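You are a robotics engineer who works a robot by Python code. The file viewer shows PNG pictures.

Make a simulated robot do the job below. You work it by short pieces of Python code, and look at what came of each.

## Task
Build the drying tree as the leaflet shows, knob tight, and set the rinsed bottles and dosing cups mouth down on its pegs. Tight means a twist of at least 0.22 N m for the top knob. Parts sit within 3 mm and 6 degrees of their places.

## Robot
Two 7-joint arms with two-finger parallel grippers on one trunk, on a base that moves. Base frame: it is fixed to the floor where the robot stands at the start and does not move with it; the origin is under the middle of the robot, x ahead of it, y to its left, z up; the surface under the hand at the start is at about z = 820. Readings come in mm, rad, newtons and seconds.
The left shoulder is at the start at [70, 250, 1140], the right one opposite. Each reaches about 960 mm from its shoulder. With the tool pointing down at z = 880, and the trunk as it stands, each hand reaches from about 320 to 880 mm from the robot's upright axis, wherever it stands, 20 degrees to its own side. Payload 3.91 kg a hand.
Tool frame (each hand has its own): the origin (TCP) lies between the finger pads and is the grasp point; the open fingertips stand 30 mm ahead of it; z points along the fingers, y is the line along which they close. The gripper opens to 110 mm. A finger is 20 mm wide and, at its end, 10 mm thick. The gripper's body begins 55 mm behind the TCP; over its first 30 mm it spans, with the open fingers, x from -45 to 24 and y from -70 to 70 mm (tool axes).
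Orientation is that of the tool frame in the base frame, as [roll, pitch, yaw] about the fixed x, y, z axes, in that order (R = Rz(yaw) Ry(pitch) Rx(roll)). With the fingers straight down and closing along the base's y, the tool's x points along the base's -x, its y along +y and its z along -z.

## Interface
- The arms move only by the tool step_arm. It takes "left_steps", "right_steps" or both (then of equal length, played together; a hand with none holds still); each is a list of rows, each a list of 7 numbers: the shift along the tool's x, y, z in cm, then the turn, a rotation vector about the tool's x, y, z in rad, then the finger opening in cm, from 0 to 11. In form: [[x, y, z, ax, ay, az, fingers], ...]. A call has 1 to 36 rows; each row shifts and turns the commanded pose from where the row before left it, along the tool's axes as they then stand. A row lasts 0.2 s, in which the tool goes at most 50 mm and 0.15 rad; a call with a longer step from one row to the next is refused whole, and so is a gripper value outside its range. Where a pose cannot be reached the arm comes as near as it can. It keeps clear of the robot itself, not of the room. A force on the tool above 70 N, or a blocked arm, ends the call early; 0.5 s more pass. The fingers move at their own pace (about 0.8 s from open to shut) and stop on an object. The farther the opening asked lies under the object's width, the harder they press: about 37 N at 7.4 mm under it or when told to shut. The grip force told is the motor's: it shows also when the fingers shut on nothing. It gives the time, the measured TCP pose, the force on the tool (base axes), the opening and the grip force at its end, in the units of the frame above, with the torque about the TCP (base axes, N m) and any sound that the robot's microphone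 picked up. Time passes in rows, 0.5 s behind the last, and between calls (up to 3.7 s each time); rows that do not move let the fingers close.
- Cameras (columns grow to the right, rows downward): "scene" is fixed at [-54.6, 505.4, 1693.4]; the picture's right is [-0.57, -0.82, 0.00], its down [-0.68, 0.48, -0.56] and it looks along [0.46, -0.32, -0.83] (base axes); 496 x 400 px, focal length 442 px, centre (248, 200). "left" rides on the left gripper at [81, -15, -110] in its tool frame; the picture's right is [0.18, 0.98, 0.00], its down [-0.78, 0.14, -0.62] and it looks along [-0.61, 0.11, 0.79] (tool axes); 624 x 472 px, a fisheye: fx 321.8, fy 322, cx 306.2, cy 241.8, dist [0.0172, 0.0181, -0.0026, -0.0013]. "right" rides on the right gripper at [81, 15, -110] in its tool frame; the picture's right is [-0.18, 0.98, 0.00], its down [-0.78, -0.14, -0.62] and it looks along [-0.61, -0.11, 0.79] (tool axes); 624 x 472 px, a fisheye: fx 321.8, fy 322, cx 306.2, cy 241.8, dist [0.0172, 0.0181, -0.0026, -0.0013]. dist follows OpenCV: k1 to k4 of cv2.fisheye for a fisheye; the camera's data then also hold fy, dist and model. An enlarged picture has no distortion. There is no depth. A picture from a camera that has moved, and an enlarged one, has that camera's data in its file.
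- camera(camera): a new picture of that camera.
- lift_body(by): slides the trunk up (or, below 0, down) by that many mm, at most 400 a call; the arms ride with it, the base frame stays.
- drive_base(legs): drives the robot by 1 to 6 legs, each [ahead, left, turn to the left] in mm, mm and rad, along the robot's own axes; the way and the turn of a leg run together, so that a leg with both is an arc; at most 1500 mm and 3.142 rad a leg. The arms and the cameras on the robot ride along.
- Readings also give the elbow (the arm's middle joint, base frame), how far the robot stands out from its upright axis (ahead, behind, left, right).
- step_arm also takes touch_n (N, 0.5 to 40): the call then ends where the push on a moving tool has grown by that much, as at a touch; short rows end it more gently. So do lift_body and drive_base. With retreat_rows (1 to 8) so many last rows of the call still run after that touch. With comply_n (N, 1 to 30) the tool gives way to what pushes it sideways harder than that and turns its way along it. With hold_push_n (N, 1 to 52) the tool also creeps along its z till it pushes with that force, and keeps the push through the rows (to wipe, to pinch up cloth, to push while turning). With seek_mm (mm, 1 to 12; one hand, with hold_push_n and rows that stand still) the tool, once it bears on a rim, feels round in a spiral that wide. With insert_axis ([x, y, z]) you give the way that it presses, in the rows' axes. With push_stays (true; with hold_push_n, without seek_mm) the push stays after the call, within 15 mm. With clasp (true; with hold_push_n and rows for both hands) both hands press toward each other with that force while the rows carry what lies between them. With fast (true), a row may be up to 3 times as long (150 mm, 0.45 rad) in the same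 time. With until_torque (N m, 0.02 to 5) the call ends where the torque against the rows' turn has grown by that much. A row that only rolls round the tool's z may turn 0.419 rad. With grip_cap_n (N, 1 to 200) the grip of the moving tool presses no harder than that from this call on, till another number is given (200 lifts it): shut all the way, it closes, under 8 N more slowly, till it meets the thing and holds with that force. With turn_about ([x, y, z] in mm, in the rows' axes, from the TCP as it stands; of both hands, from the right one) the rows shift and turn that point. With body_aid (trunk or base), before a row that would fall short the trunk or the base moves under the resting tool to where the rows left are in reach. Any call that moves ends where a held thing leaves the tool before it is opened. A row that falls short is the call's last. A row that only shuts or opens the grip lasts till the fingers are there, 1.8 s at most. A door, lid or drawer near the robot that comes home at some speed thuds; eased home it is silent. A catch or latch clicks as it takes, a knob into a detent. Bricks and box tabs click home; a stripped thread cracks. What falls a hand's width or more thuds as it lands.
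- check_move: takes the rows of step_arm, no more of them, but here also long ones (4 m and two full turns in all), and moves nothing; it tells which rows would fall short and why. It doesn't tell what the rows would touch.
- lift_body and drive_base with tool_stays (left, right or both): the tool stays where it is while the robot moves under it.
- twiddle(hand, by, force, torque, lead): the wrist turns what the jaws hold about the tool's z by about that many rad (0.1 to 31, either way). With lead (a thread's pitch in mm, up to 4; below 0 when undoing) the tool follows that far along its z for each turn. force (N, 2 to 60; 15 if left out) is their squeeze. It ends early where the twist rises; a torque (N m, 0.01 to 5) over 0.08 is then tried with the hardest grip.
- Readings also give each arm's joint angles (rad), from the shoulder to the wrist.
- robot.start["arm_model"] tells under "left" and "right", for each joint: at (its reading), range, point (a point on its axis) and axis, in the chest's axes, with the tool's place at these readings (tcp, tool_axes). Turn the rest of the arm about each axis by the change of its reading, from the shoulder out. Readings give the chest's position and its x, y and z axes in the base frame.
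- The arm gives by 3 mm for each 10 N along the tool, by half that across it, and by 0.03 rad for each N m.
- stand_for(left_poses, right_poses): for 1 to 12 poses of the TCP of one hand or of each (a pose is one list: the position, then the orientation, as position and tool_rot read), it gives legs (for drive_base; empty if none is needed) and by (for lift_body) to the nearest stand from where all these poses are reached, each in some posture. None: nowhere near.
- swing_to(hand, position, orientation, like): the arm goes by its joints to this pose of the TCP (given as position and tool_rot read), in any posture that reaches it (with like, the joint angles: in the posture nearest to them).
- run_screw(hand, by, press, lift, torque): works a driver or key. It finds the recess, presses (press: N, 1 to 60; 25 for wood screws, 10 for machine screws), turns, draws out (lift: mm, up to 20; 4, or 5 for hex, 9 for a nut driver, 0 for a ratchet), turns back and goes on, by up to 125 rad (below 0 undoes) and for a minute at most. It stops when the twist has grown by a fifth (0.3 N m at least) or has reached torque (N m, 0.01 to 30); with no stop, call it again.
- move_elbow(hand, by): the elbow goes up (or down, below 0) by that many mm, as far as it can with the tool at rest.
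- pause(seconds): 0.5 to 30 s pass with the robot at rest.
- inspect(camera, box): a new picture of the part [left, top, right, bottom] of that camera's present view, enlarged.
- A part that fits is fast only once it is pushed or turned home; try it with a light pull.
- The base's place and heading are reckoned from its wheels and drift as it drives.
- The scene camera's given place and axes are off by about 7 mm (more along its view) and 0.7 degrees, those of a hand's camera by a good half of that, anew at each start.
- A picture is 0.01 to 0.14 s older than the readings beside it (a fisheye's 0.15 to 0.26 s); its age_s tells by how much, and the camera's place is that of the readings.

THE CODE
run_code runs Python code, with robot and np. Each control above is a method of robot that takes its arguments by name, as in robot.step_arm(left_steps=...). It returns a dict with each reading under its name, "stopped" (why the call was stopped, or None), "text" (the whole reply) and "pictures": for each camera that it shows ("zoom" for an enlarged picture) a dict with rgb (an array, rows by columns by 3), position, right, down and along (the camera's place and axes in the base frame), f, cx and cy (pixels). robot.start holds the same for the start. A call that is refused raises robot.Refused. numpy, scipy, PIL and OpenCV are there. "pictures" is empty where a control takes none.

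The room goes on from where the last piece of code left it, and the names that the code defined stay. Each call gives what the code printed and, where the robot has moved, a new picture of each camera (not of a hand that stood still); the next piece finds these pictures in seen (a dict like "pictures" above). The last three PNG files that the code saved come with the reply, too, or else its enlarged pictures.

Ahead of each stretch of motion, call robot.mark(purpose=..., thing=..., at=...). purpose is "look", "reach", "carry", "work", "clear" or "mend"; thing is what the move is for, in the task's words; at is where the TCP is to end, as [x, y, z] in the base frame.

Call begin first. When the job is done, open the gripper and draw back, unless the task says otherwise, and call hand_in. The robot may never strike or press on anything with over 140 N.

Request:
begin()

```text
The code runs in /workdir/runs/start0.
clock: 0.0
left_position: [515.3, 338.2, 1115.1]
left_tool_rot: [-3.138, -0.002, -3.141]
left_contact_force: [0.1, 0.3, -0.1]
left_torque: [-0.02, -0.02, -0.01]
left_finger_gap: 109.9
left_gripper_force: 0.1
left_joint angles: [1.56, 1.04, -1.094, 1.906, 1.728, -2.011, 0.901]
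left_elbow: [285.8, 585.5, 1145.3]
right_position: [494.9, -82.7, 1083.7]
right_tool_rot: [-3.139, -0.001, -3.141]
right_contact_force: [0.2, 0.2, 0.1]
right_torque: [-0.01, 0.0, -0.02]
right_finger_gap: 110.1
right_gripper_force: 0.1
right_joint angles: [1.754, 0.55, -1.417, 1.936, -1.337, 1.744, -1.723]
right_elbow: [414.8, -444.0, 1207.1]
trunk travel left (down, up): [-575.0, 365.0]
robot x, y, heading: [4.4, 0.9, -0.003]
stands out: [572.0, 290.0, 669.0, 512.0]
chest position: [4.6, 2.0, 1139.7]
chest axes: [[1.0, 0.0, -0.0038], [0.0, 1.0, -0.0009], [0.0038, 0.0009, 1.0]]
at 0 s; pictures: scene, right, left
```

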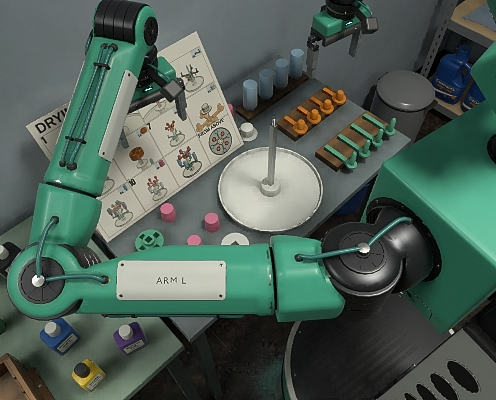

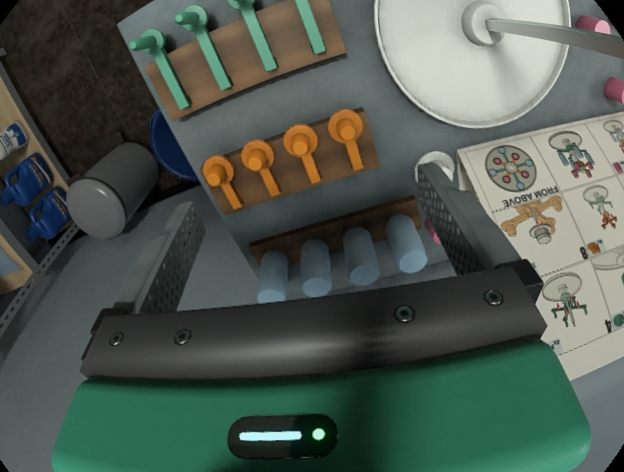

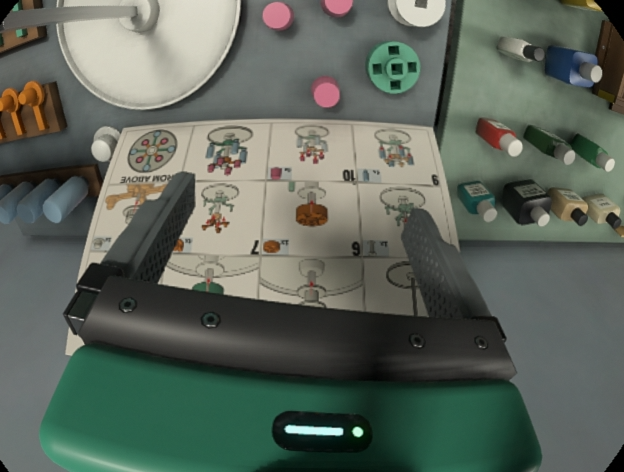

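```python
from PIL import Image
import cv2, json
print(robot.start.keys())
print(json.dumps(robot.start['arm_model'], default=str)[:3000])
def zoom(cam, box, name):
    r = robot.inspect(camera=cam, box=box)
    p = r['pictures']['zoom']
    Image.fromarray(p['rgb']).save(name)
    return p
p=zoom('scene',[20,20,260,250],'a.png')
print({k:v for k,v in p.items() if k!='rgb'}, p['rgb'].shape)
p=zoom('left',[60,110,480,330],'b.png')
print({k:v for k,v in p.items() if k!='rgb'}, p['rgb'].shape)
p=zoom('scene',[200,30,420,260],'c.png')
```

```text
dict_keys(['stopped', 'text', 'clock', 'left_position', 'left_tool_rot', 'left_contact_force', 'left_torque', 'left_finger_gap', 'left_gripper_force', 'left_joint angles', 'left_elbow', 'right_position', 'right_tool_rot', 'right_contact_force', 'right_torque', 'right_finger_gap', 'right_gripper_force', 'right_joint angles', 'right_elbow', 'trunk travel left (down, up)', 'robot x, y, heading', 'stands out', 'chest position', 'chest axes', 'pictures', 'arm_model'])
{"left": {"at": [1.5605, 1.03969, -1.09397, 1.90642, 1.72857, -2.01079, 0.90111], "range": [[-1.15192, 2.96706], [-0.40143, 2.56563], [-2.56563, 2.56563], [0.03491, 2.51327], [-2.86234, 2.86234], [-2.00713, 2.00713], [-3.00197, 3.00197]], "point": [[65.7, 173.4, 0.7], [65.7, 249.0, 0.8], [126.5, 352.5, 0.5], [283.7, 584.9, 8.8], [364.5, 514.2, 62.6], [505.2, 335.8, 170.5], [505.6, 335.8, 115.5]], "axis": [[0.0, -1.0, -0.0009], [0.0065, -0.0009, 1.0], [-0.5065, -0.8622, 0.0026], [0.3899, -0.2317, -0.8912], [-0.5592, 0.7093, -0.4291], [-0.7838, -0.621, -0.0051], [-0.0061, -0.0004, 1.0]], "slides": [false, false, false, false, false, false, false], "tcp": [506.4, 335.9, -19.5], "tool_axes": [[-1.0, -0.0004, -0.0061], [-0.0004, 1.0, 0.0004], [0.0061, 0.0004, -1.0]]}, "right":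 {"at": [1.75336, 0.54926, -1.41791, 1.93627, -1.33622, 1.74341, -1.72194], "range": [[-1.15192, 2.96706], [-0.40143, 2.56563], [-2.56563, 2.56563], [0.03491, 2.51327], [-2.86234, 2.86234], [-2.00713, 2.00713], [-3.00197, 3.00197]], "point": [[65.7, -175.4, 0.4], [65.7, -251.0, 0.4], [166.3, -313.6, 19.3], [410.5, -443.0, 68.3], [447.1, -331.4, 93.6], [484.2, -86.4, 137.2], [484.6, -86.4, 82.2]], "axis": [[0.0, -1.0, -0.0009], [0.1853, 0.0008, -0.9827], [0.8382, -0.5222, 0.1576], [-0.2613, -0.1308, 0.9564], [0.1475, 0.9737, 0.1735], [-0.9885, 0.1509, -0.0065], [0.0066, 0.0007, -1.0]], "slides": [false, false, false, false, false, false, false], "tcp": [485.5, -86.3, -52.8], "tool_axes": [[-1.0, 0.0004, -0.0066], [0.0004, 1.0, 0.0007], [0.0066, 0.0007, -1.0]]}}
{'position': array([ -54.6,  505.4, 1693.4]), 'right': array([-0.575 , -0.8181,  0.    ]), 'down': array([-0.6783,  0.4767, -0.5591]), 'along': array([ 0.4574, -0.3215, -0.8291]), 'f': 769.5, 'cx': 431.3, 'cy': 313.0, 'age_s': 0.049} (400, 496, 3)
{'position': array([ 434.1,  323.3, 1225.4]), 'right': array([-1.810e-01,  9.835e-01,  2.000e-04]), 'down': array([0.7757, 0.1427, 0.6148]), 'along': array([ 0.6046,  0.1115, -0.7887]), 'f': 381.5, 'cx': 382.8, 'cy': 348.2, 'age_s': 0.203} (624, 624, 3)
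at 0 s; pictures: a.png, b.png, c.png
```

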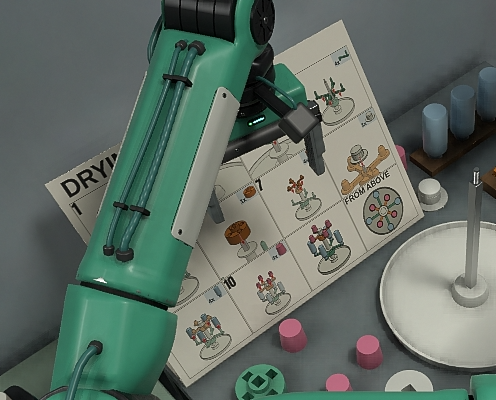

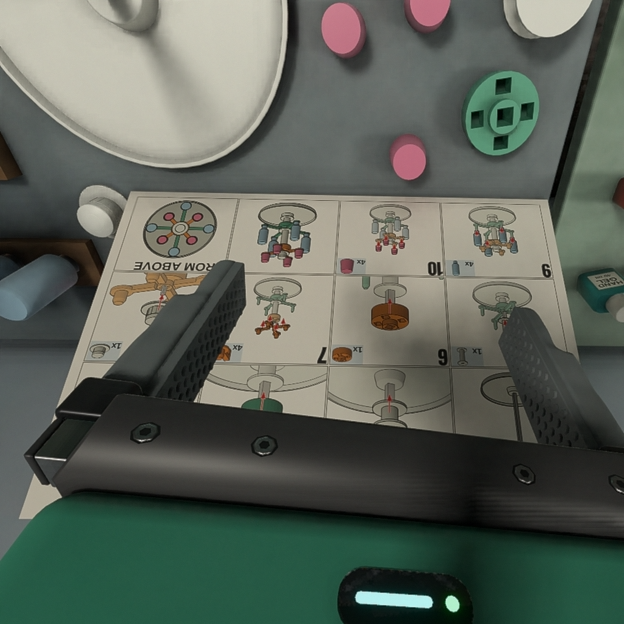

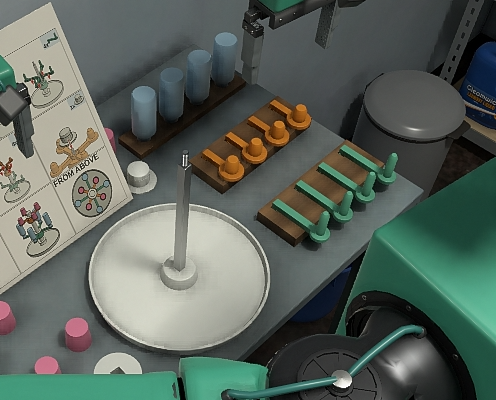

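```python
def zoom(cam, box, name, rot=False, scale=1.5):
    r = robot.inspect(camera=cam, box=box)
    p = r['pictures']['zoom']
    im=Image.fromarray(p['rgb'])
    if rot: im=im.rotate(180)
    if scale!=1: im=im.resize((int(im.width*scale),int(im.height*scale)),Image.LANCZOS)
    im.save(name)
    return p
p=zoom('left',[100,115,280,295],'a.png',True)
p=zoom('left',[250,115,450,315],'b.png',True)
p=zoom('scene',[160,30,260,130],'c.png')
```

```text
at 0 s; pictures: a.png, b.png, c.png
```

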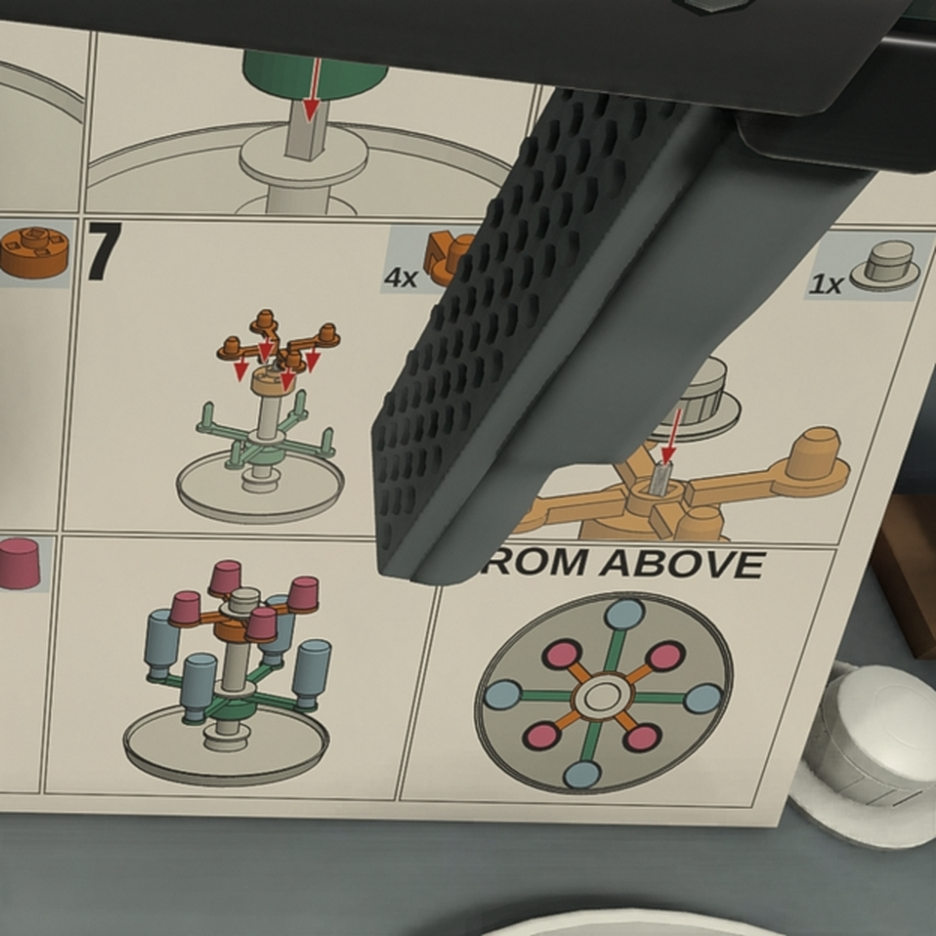

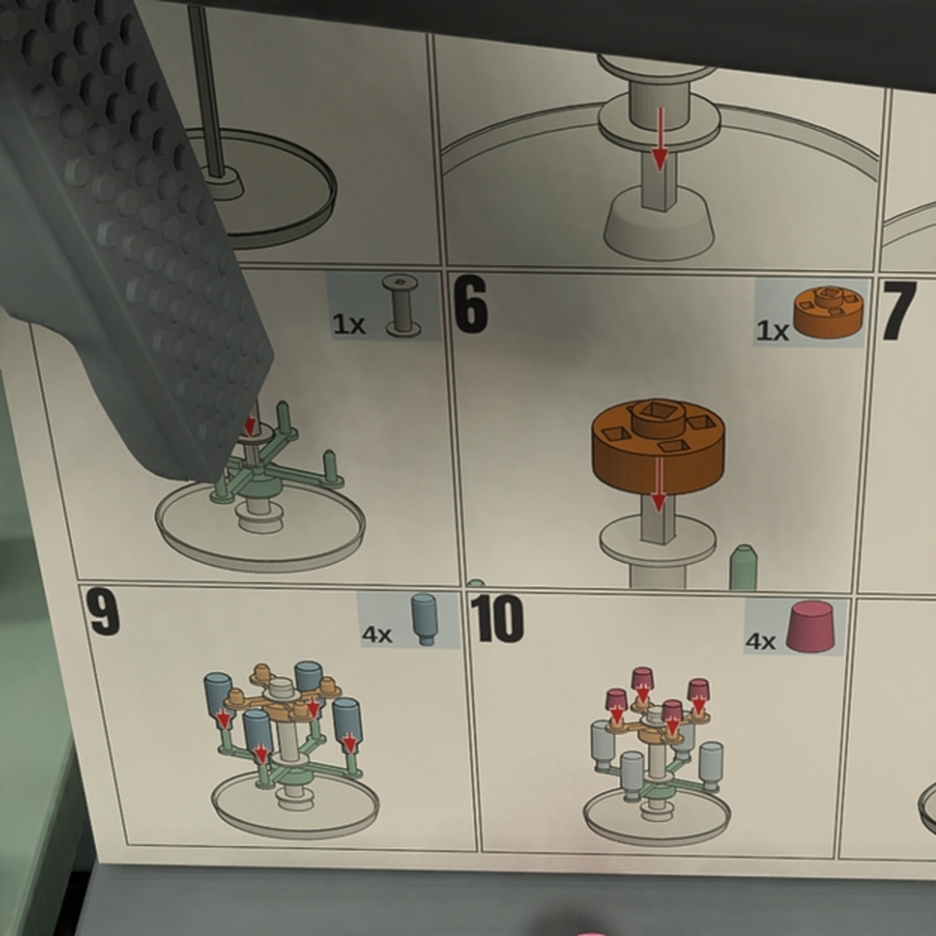

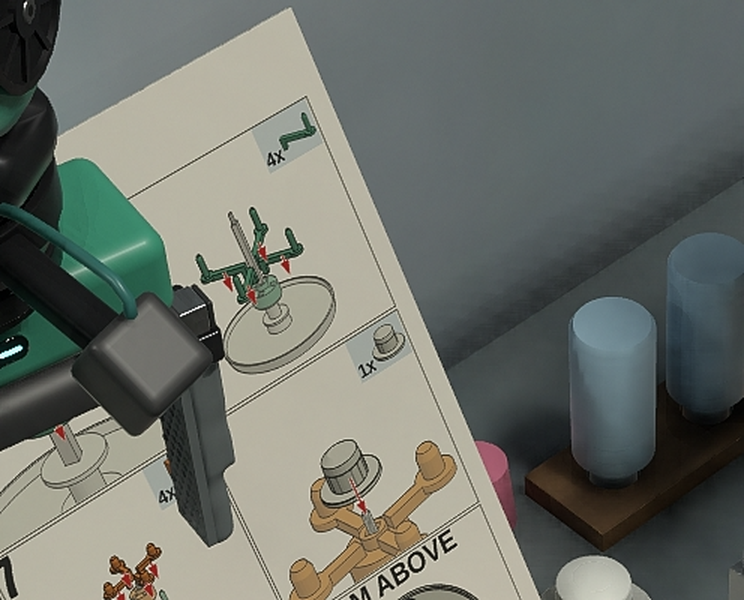

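```python
p=zoom('scene',[165,100,260,190],'a.png')
p=zoom('right',[470,130,624,330],'b.png',True)
p=zoom('left',[250,0,460,130],'c.png',True)
```

```text
at 0 s; pictures: a.png, b.png, c.png
```

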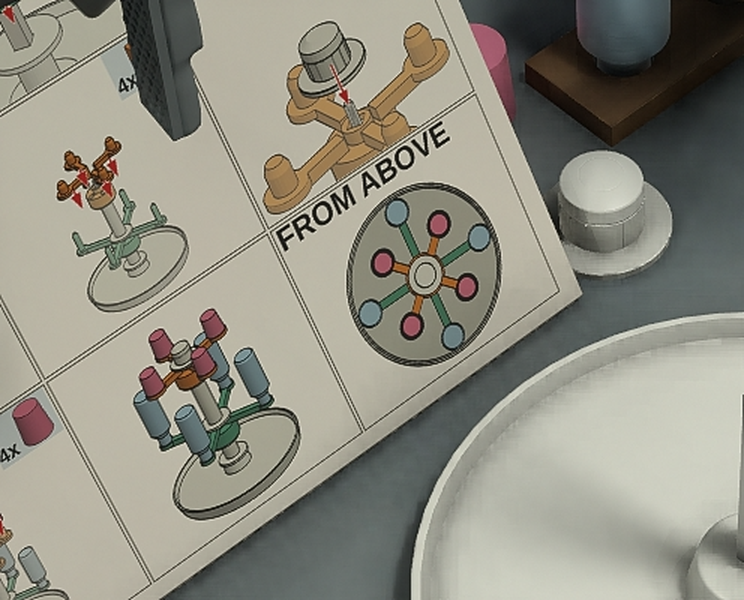

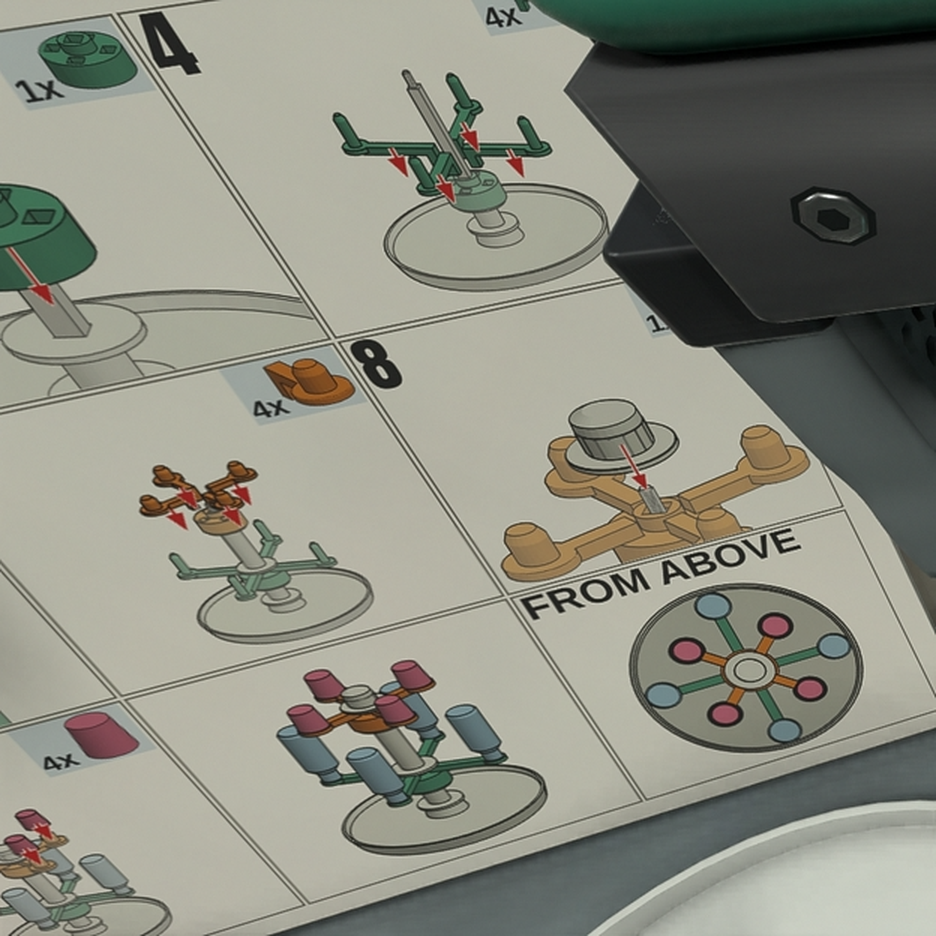

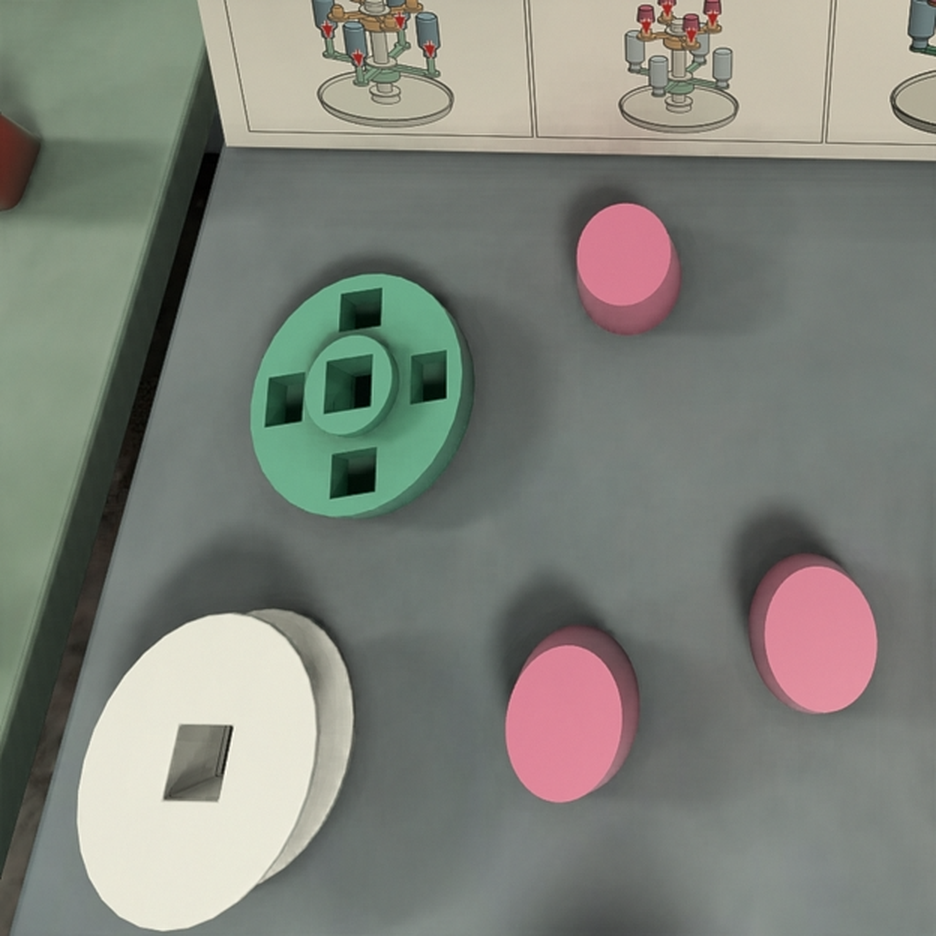

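```python
p=zoom('scene',[110,180,290,330],'a.png')
p=zoom('right',[110,0,400,240],'b.png',True)
p=zoom('right',[230,130,480,330],'c.png',True)
```

```text
at 0 s; pictures: a.png, b.png, c.png
```

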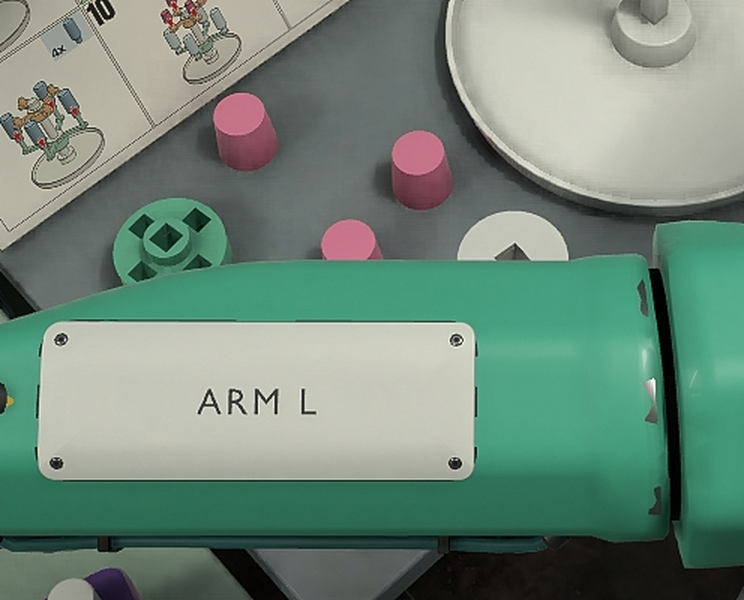

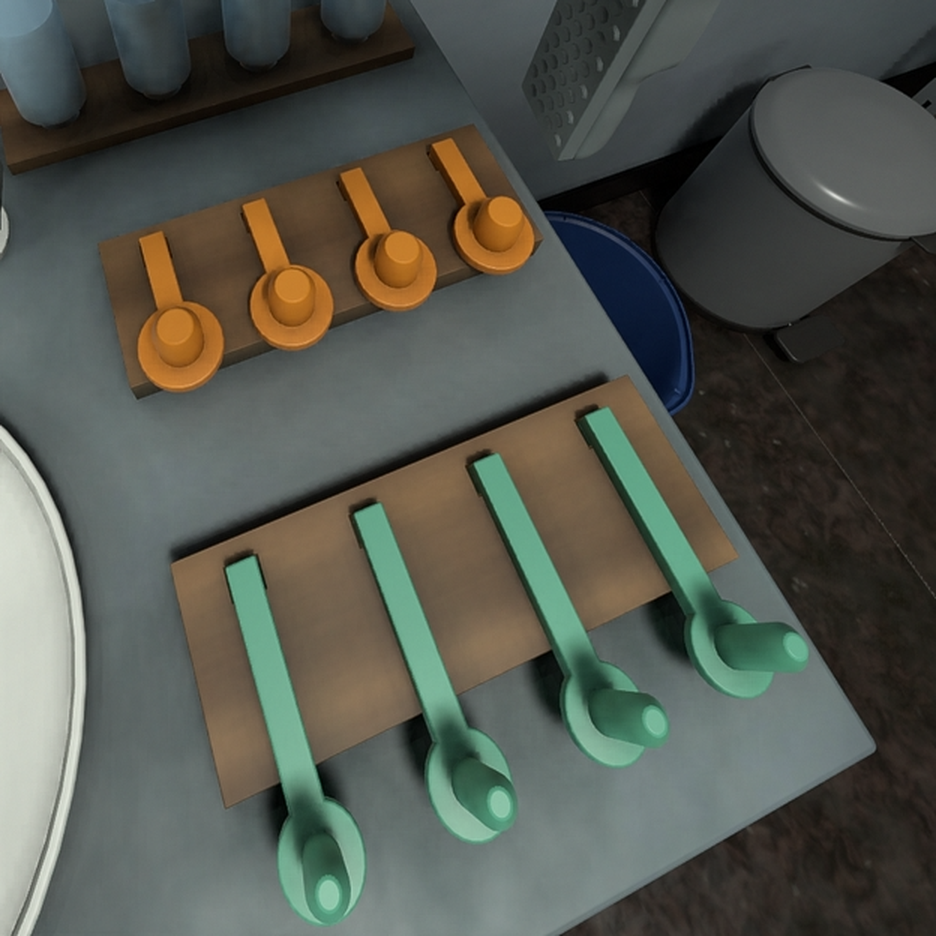

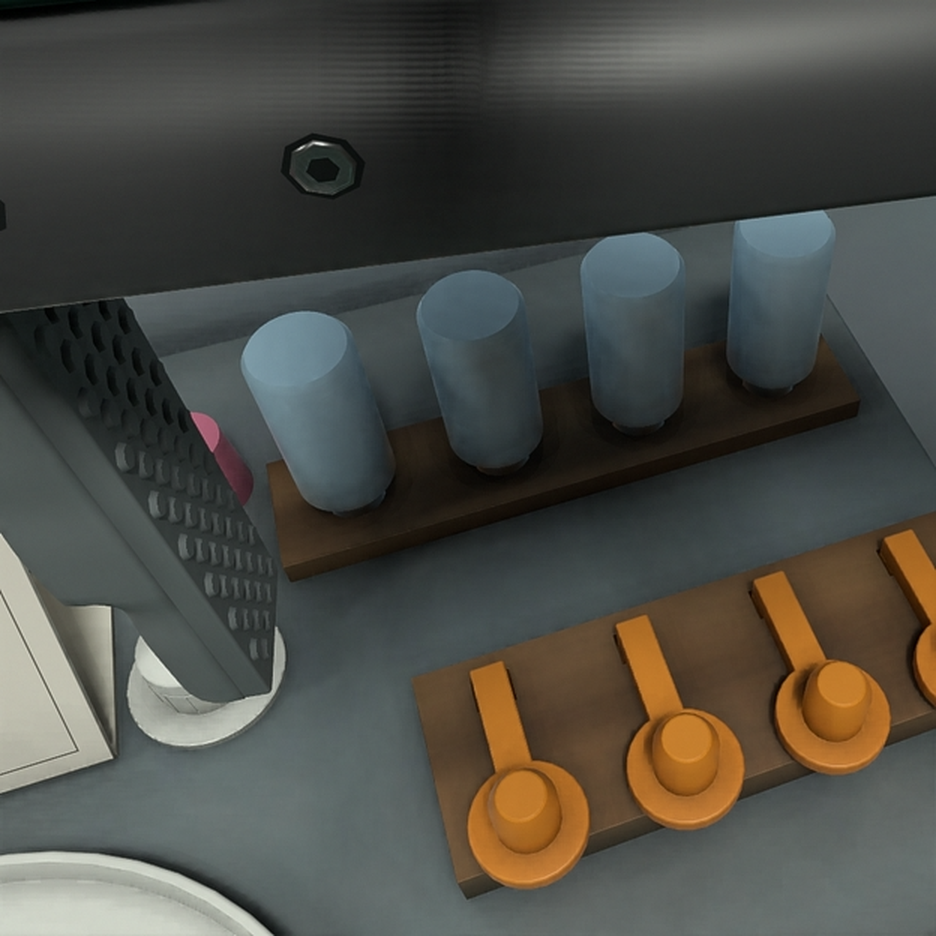

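```python
from scipy.spatial.transform import Rotation as Rot
from PIL import ImageDraw
for k,v in robot.start['pictures'].items():
    print(k,{a:b for a,b in v.items() if a!='rgb'})
def proj(p,X):
    X=np.asarray(X,float); d=X-np.asarray(p['position'])
    x=d@np.asarray(p['right']); y=d@np.asarray(p['down']); z=d@np.asarray(p['along'])
    if p.get('dist') is not None and np.any(p.get('dist')):
        r=np.hypot(x,y); th=np.arctan2(r,z); k=p['dist']
        thd=th*(1+k[0]*th**2+k[1]*th**4+k[2]*th**6+k[3]*th**8)
        s=thd/np.maximum(r,1e-9)
        return np.stack([p['cx']+p['f']*x*s,p['cy']+p.get('fy',p['f'])*y*s],-1)
    return np.stack([p['cx']+p['f']*x/z,p['cy']+p['f']*y/z],-1)
def ray(p,u,v):
    x=(u-p['cx'])/p['f']; y=(v-p['cy'])/p.get('fy',p['f'])
    if p.get('dist') is not None and np.any(p.get('dist')):
        thd=np.hypot(x,y); th=thd; k=p['dist']
        for i in range(20): th=thd/(1+k[0]*th**2+k[1]*th**4+k[2]*th**6+k[3]*th**8)
        s=np.sin(th)/max(thd,1e-9); d=np.array([x*s,y*s,np.cos(th)])
    else: d=np.array([x,y,1.0])
    w=d[0]*np.asarray(p['right'])+d[1]*np.asarray(p['down'])+d[2]*np.asarray(p['along'])
    return np.asarray(p['position'],float),w/np.linalg.norm(w)
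def onz(p,u,v,z):
    o,d=ray(p,u,v); return o+d*(z-o[2])/d[2]
def tri(*obs):
    A=np.zeros((3,3));b=np.zeros(3);rs=[]
    for p,u,v in obs:
        o,d=ray(p,u,v);M=np.eye(3)-np.outer(d,d);A+=M;b+=M@o;rs.append((o,M))
    X=np.linalg.solve(A,b)
    return X,[round(float(np.linalg.norm(M@(X-o))),2) for o,M in rs]
def ortho(p,x0,x1,y0,y1,z,s=1.0,name=None,grid=50):
    # picture up = +x, left = +y
    xs=np.arange(x1,x0,-1/s); ys=np.arange(y1,y0,-1/s)
    X,Y=np.meshgrid(xs,ys,indexing='ij')
    uv=proj(p,np.stack([X,Y,np.full_like(X,z)],-1)).astype(np.float32)
    im=cv2.remap(p['rgb'],uv[...,0],uv[...,1],cv2.INTER_CUBIC)
    im=Image.fromarray(im)
    if grid:
        d=ImageDraw.Draw(im,'RGBA')
        for x in np.arange(np.ceil(x0/grid)*grid,x1,grid):
            r=(x1-x)*s; d.line([0,r,im.width,r],fill=(255,255,0,70)); d.text((2,r),str(int(x)),fill=(255,255,0,255))
        for y in np.arange(np.ceil(y0/grid)*grid,y1,grid):
            c=(y1-y)*s; d.line([c,0,c,im.height],fill=(255,255,0,70)); d.text((c+2,2),str(int(y)),fill=(255,255,0,255))
    if name: im.save(name)
    return im
S=robot.start['pictures']
ortho(S['scene'],200,850,-400,600,820,1.0,'a.png')
ortho(S['left'],200,850,-400,600,820,1.0,'b.png')
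ortho(S['right'],200,850,-400,600,820,1.0,'c.png')
```

```text
scene {'position': array([ -54.6,  505.4, 1693.4]), 'right': array([-0.575 , -0.8181,  0.    ]), 'down': array([-0.6783,  0.4767, -0.5591]), 'along': array([ 0.4574, -0.3215, -0.8291]), 'f': 442.4, 'cx': 248.0, 'cy': 200.0, 'age_s': 0.049}
right {'position': array([ 412.8,  -70.4, 1192.9]), 'right': array([ 0.1786,  0.9839, -0.0032]), 'down': array([ 0.7764, -0.1389,  0.6147]), 'along': array([ 0.6044, -0.1123, -0.7888]), 'f': 321.8, 'cx': 306.2, 'cy': 241.8, 'fy': 322.0, 'dist': array([ 0.0172,  0.0181, -0.0026, -0.0013]), 'model': 'fisheye', 'age_s': 0.21}
left {'position': array([ 434.1,  323.3, 1225.4]), 'right': array([-1.810e-01,  9.835e-01,  2.000e-04]), 'down': array([0.7757, 0.1427, 0.6148]), 'along': array([ 0.6046,  0.1115, -0.7887]), 'f': 321.8, 'cx': 306.2, 'cy': 241.8, 'fy': 322.0, 'dist': array([ 0.0172,  0.0181, -0.0026, -0.0013]), 'model': 'fisheye', 'age_s': 0.203}
at 0 s; pictures: a.png, b.png, c.png
```

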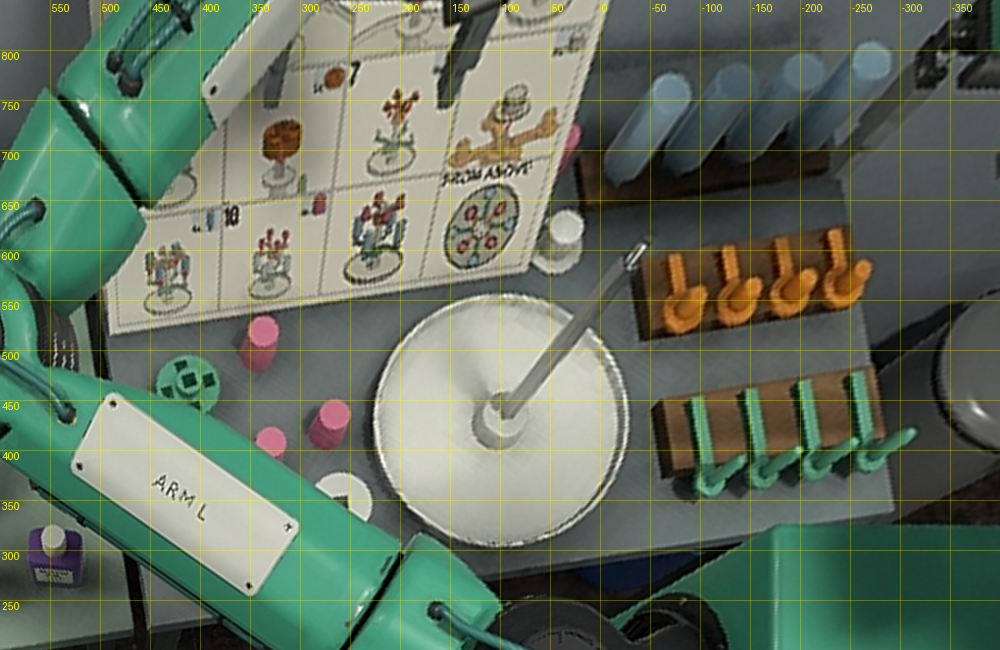

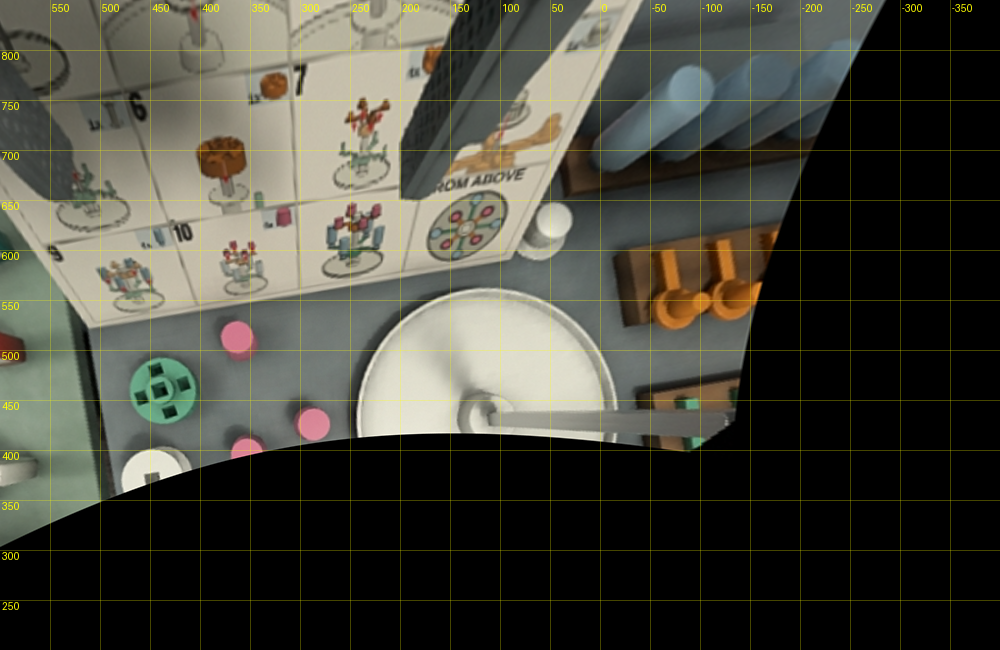

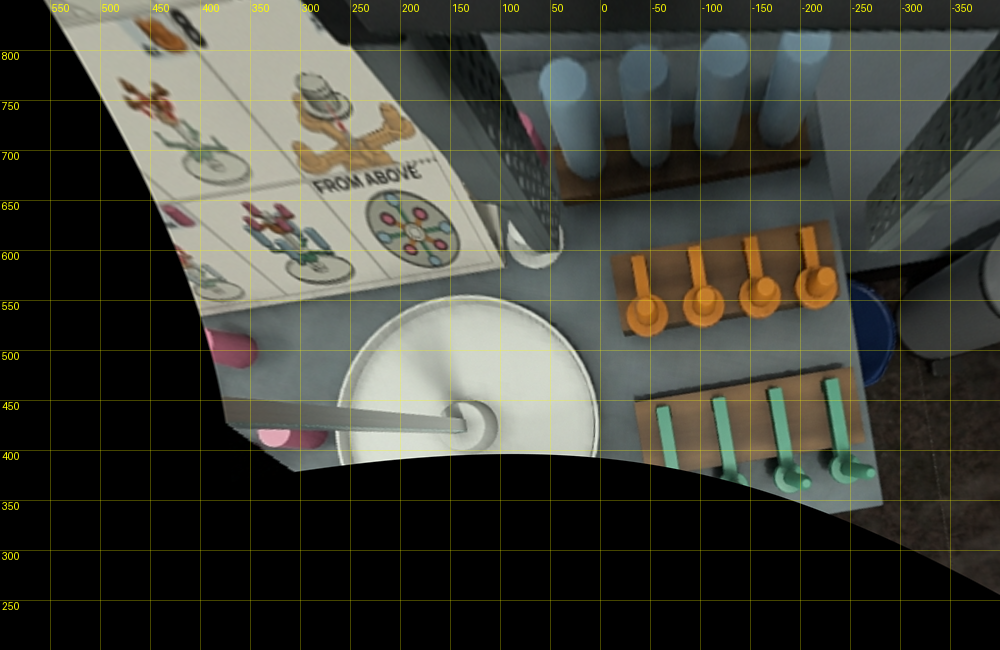

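```python
Z={}
def Tpose(r,h):
    return np.array(r[h+'_position'],float), Rot.from_euler('xyz',r[h+'_tool_rot']).as_matrix()
last=robot.start
def grab(key,cam,box):
    r = robot.inspect(camera=cam, box=[int(round(b)) for b in box])
    p = dict(r['pictures']['zoom']); p['cam']=cam
    if cam!='scene':
        src=r if cam+'_position' in r else last
        p['tp'],p['tR']=Tpose(src,cam)
    Z[key]=p
    return p
def show(p,name,scale=1.5,pts=None,lines=None,ticks=True,gain=1.0,crop=None):
    a=p['rgb']
    if gain!=1: a=(255*(a/255.)**(1/gain)).astype(np.uint8)
    x0,y0=0,0
    if crop: x0,y0,x1,y1=crop; a=a[y0:y1,x0:x1]
    im=Image.fromarray(a); im=im.resize((int(im.width*scale),int(im.height*scale)),Image.BICUBIC)
    d=ImageDraw.Draw(im,'RGBA')
    f=lambda q:((q[0]-x0)*scale+OFF*scale,(q[1]-y0)*scale+OFF*scale)
    if lines:
        for L in lines:
            col=(255,0,0,255)
            if isinstance(L,tuple): L,col=L
            d.line([f(q) for q in L],fill=col,width=1)
    if pts is not None:
        for q in pts:
            u,v=f(q); d.line([u-4,v,u+4,v],fill=(255,0,0,255)); d.line([u,v-4,u,v+4],fill=(255,0,0,255))
    if name: im.save(name)
    return im
OFF=0.5
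r=robot.inspect(camera='left',box=[0,0,180,60]); print(r.keys()); print(r['text'])
show(grab('s_pole','scene',[235,110,315,205]),'a.png',2)
show(grab('l_pole','left',[0,0,170,60]),'b.png')
show(grab('r_pole','right',[450,0,624,80]),'c.png')
```

```text
dict_keys(['stopped', 'text', '1.15 times; it has an f, cx and cy of its own', 'pictures'])
1.15 times; it has an f, cx and cy of its own
at 0 s; pictures: a.png, b.png, c.png
```

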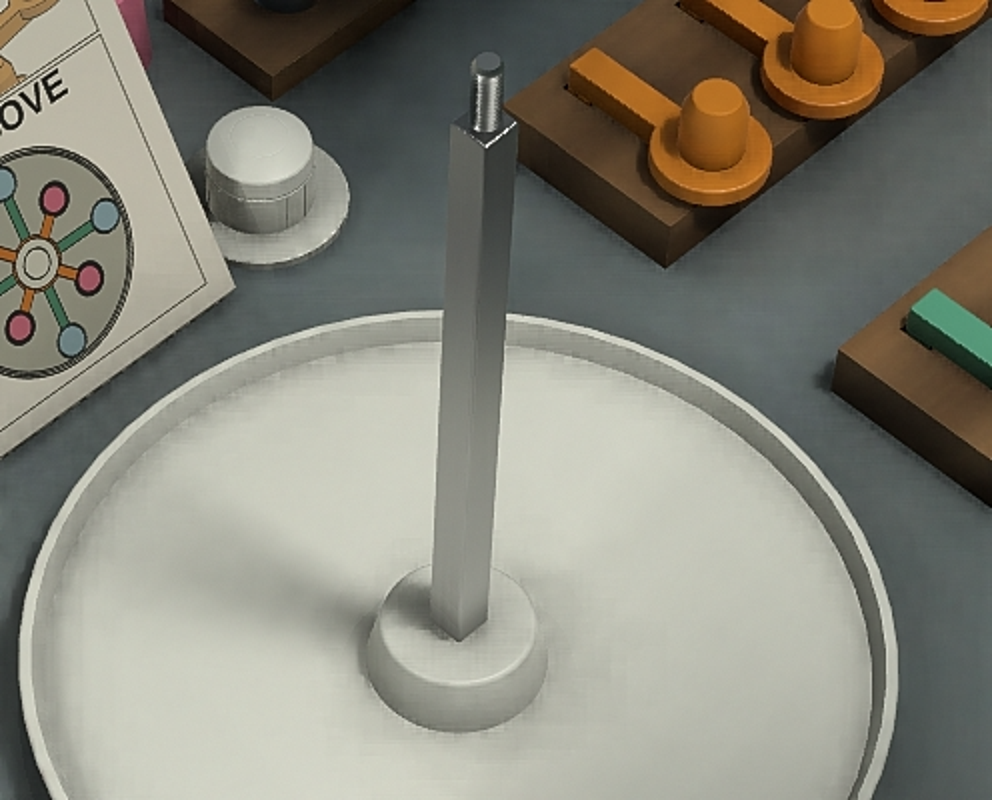

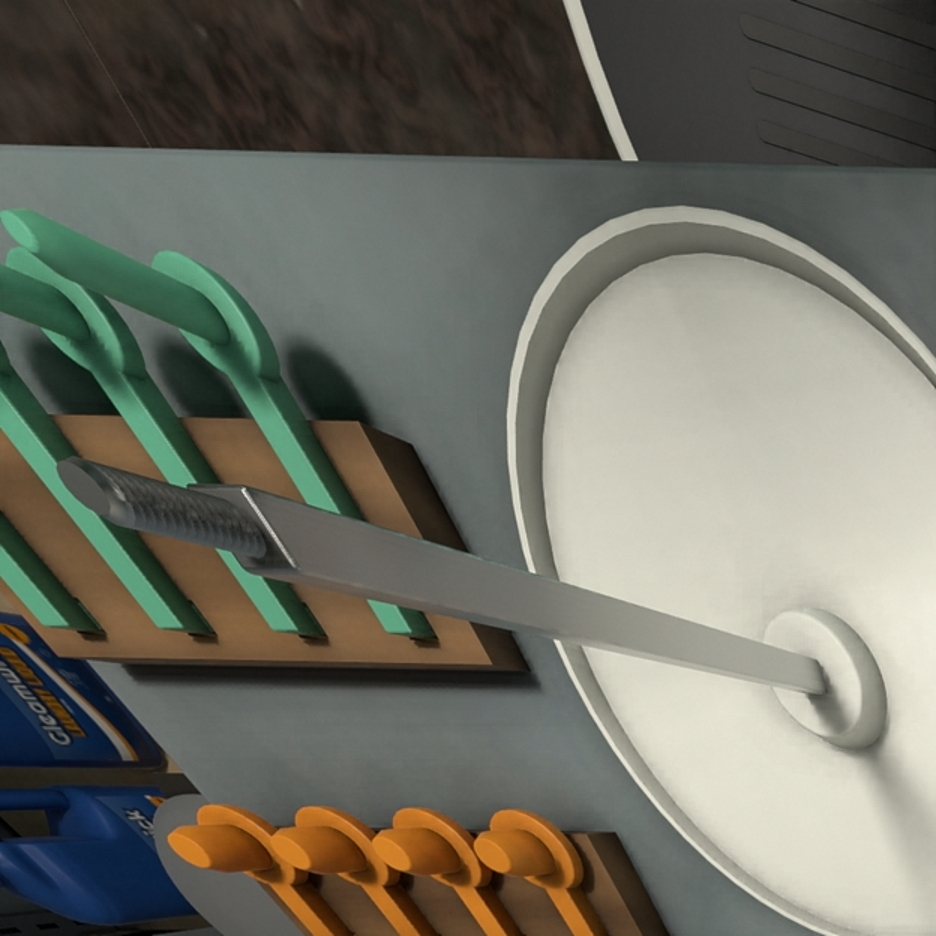

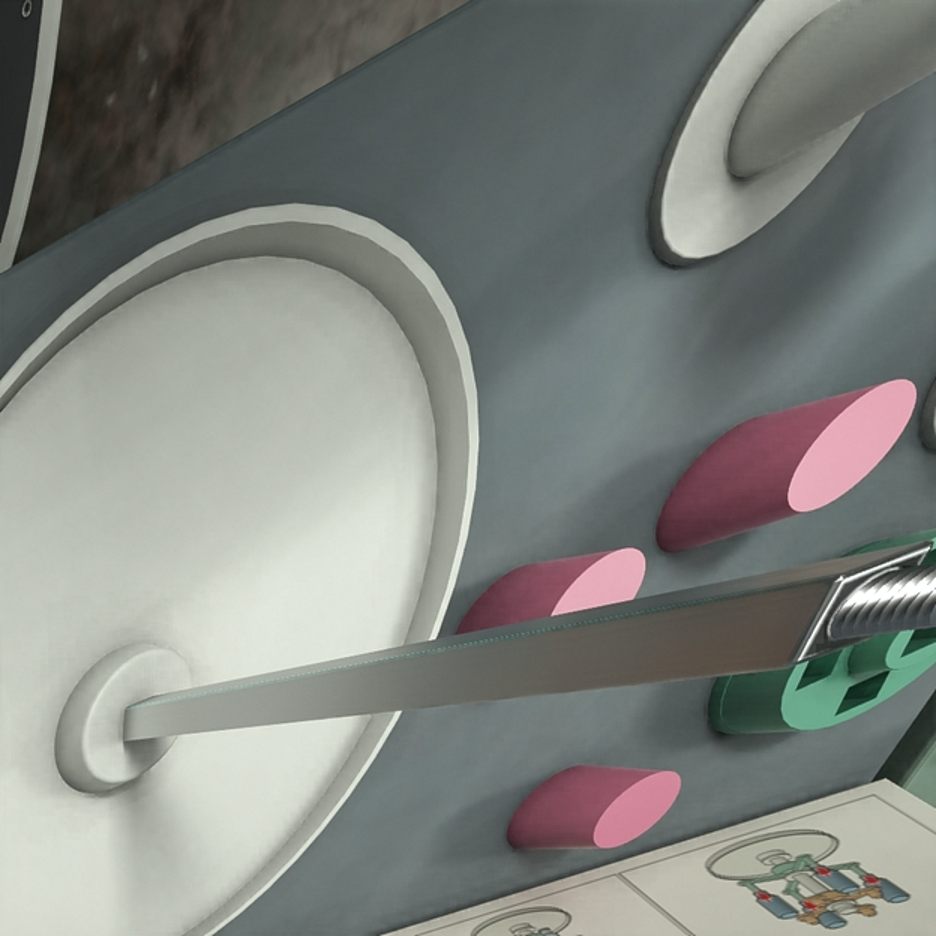

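```python
show(grab('l_near','left',[220,0,460,20]),'a.png')
show(grab('l_far','left',[60,120,470,360]),'b.png')
show(grab('r_left','right',[520,100,624,400]),'c.png')
```

```text
at 0 s; pictures: a.png, b.png, c.png
```

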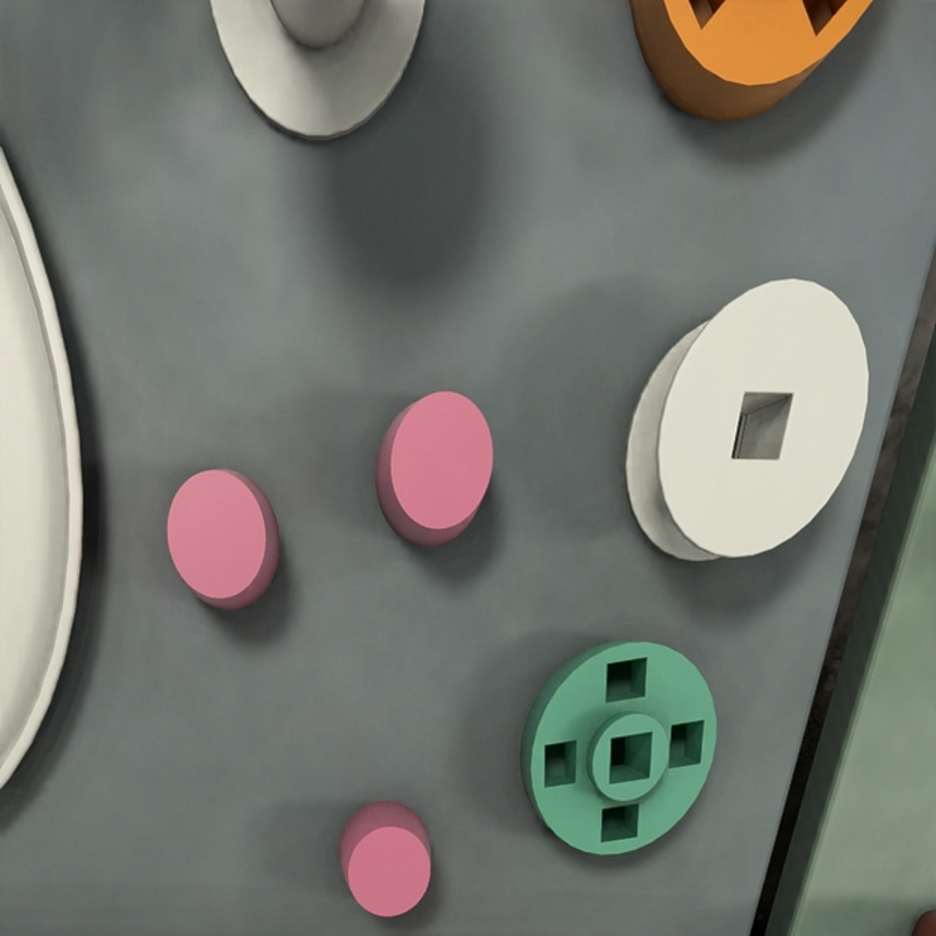

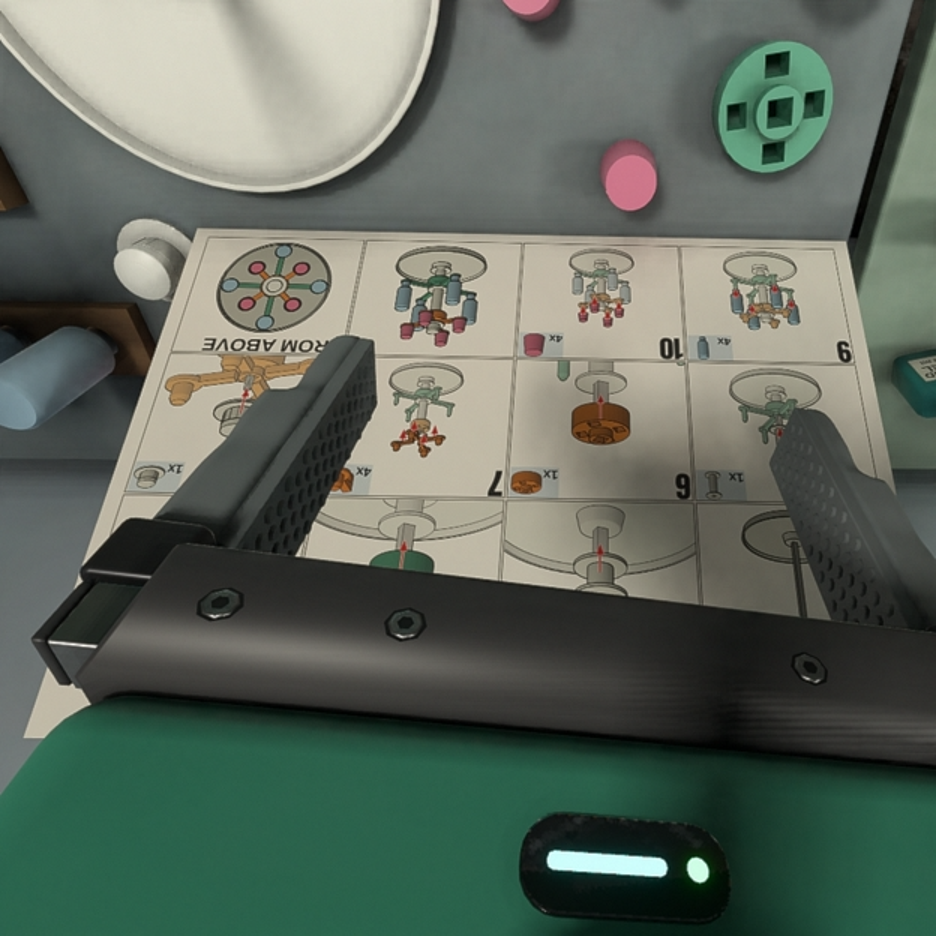

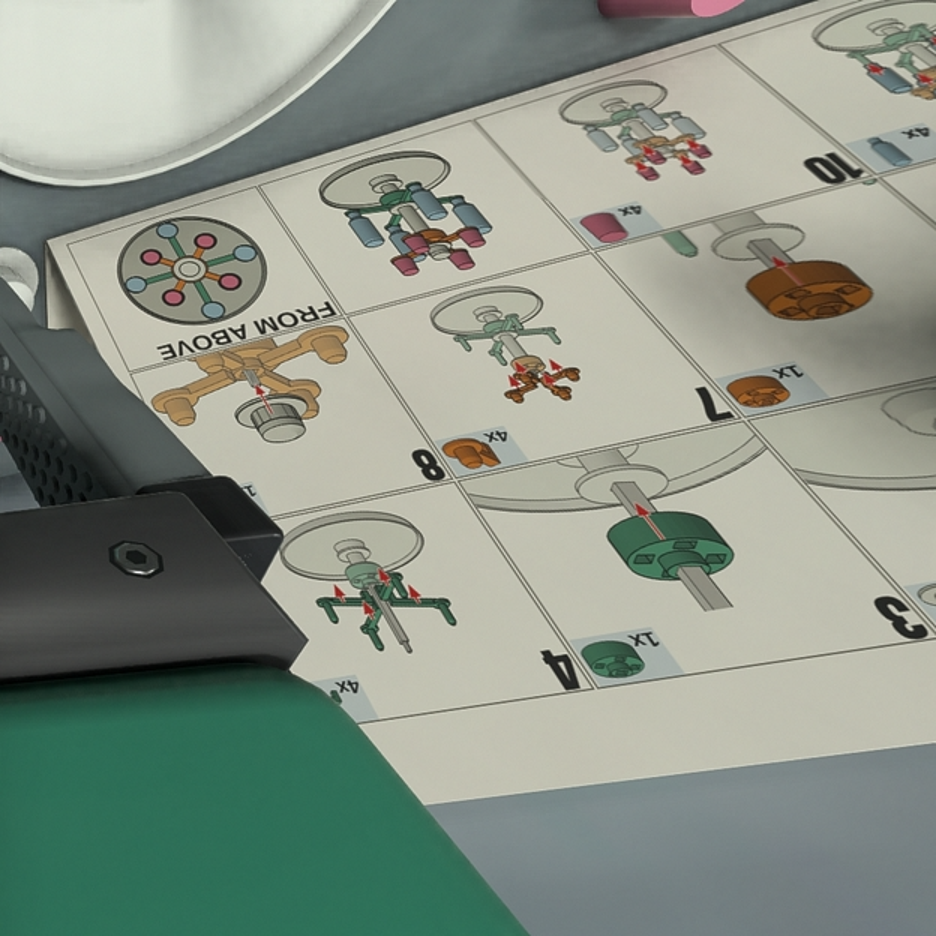

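```python
def box_for(cam,X,half):
    p=cur[cam]; u,v=proj(p,X)
    return [u-half,v-half,u+half,v+half]
cur=dict(S)
def grabat(key,cam,X,half):
    b=box_for(cam,X,half)
    W,H=(496,400) if cam=='scene' else (624,472)
    if cam=='scene':
        b[0]-=half*0.24;b[2]+=half*0.24
    b=[max(b[0],0),max(b[1],0),min(b[2],W),min(b[3],H)]
    if b[3]-b[1]<10:
        if b[1]==0: b[3]=10
        else: b[1]=H-10
    if b[2]-b[0]<10:
        if b[0]==0: b[2]=10
        else: b[0]=W-10
    return grab(key,cam,b)
show(grab('s_racks','scene',[265,75,405,187]),'a.png',2)
show(grab('r_racks','right',[140,0,400,230]),'b.png')
show(grab('l_racks','left',[0,30,140,230]),'c.png')
grab('s_leaf1','scene',[160,90,260,180]);grab('s_leaf2','scene',[95,160,200,245]);grab('s_leaf3','scene',[160,30,240,110])
grab('l_leaf1','left',[100,115,280,295]);grab('l_leaf2','left',[250,115,450,315])
grab('r_leaf1','right',[470,110,624,270]);grab('r_leaf2','right',[520,240,624,380])
X,e=tri((Z['l_pole'],83/1.5,489/1.5),(Z['s_pole'],487/2,65/2));print(X,e)
X,e=tri((Z['l_pole'],246/1.5,487/1.5),(Z['s_pole'],486/2,147/2),(Z['r_pole'],931/1.5,543/1.5));print(X,e)
```

```text
[ 430.7302869   101.0516788  1053.19461794] [0.09, 0.09]
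[ 418.09716536  121.15983454 1050.14156889] [8.05, 8.46, 5.26]
at 0 s; pictures: a.png, b.png, c.png
```

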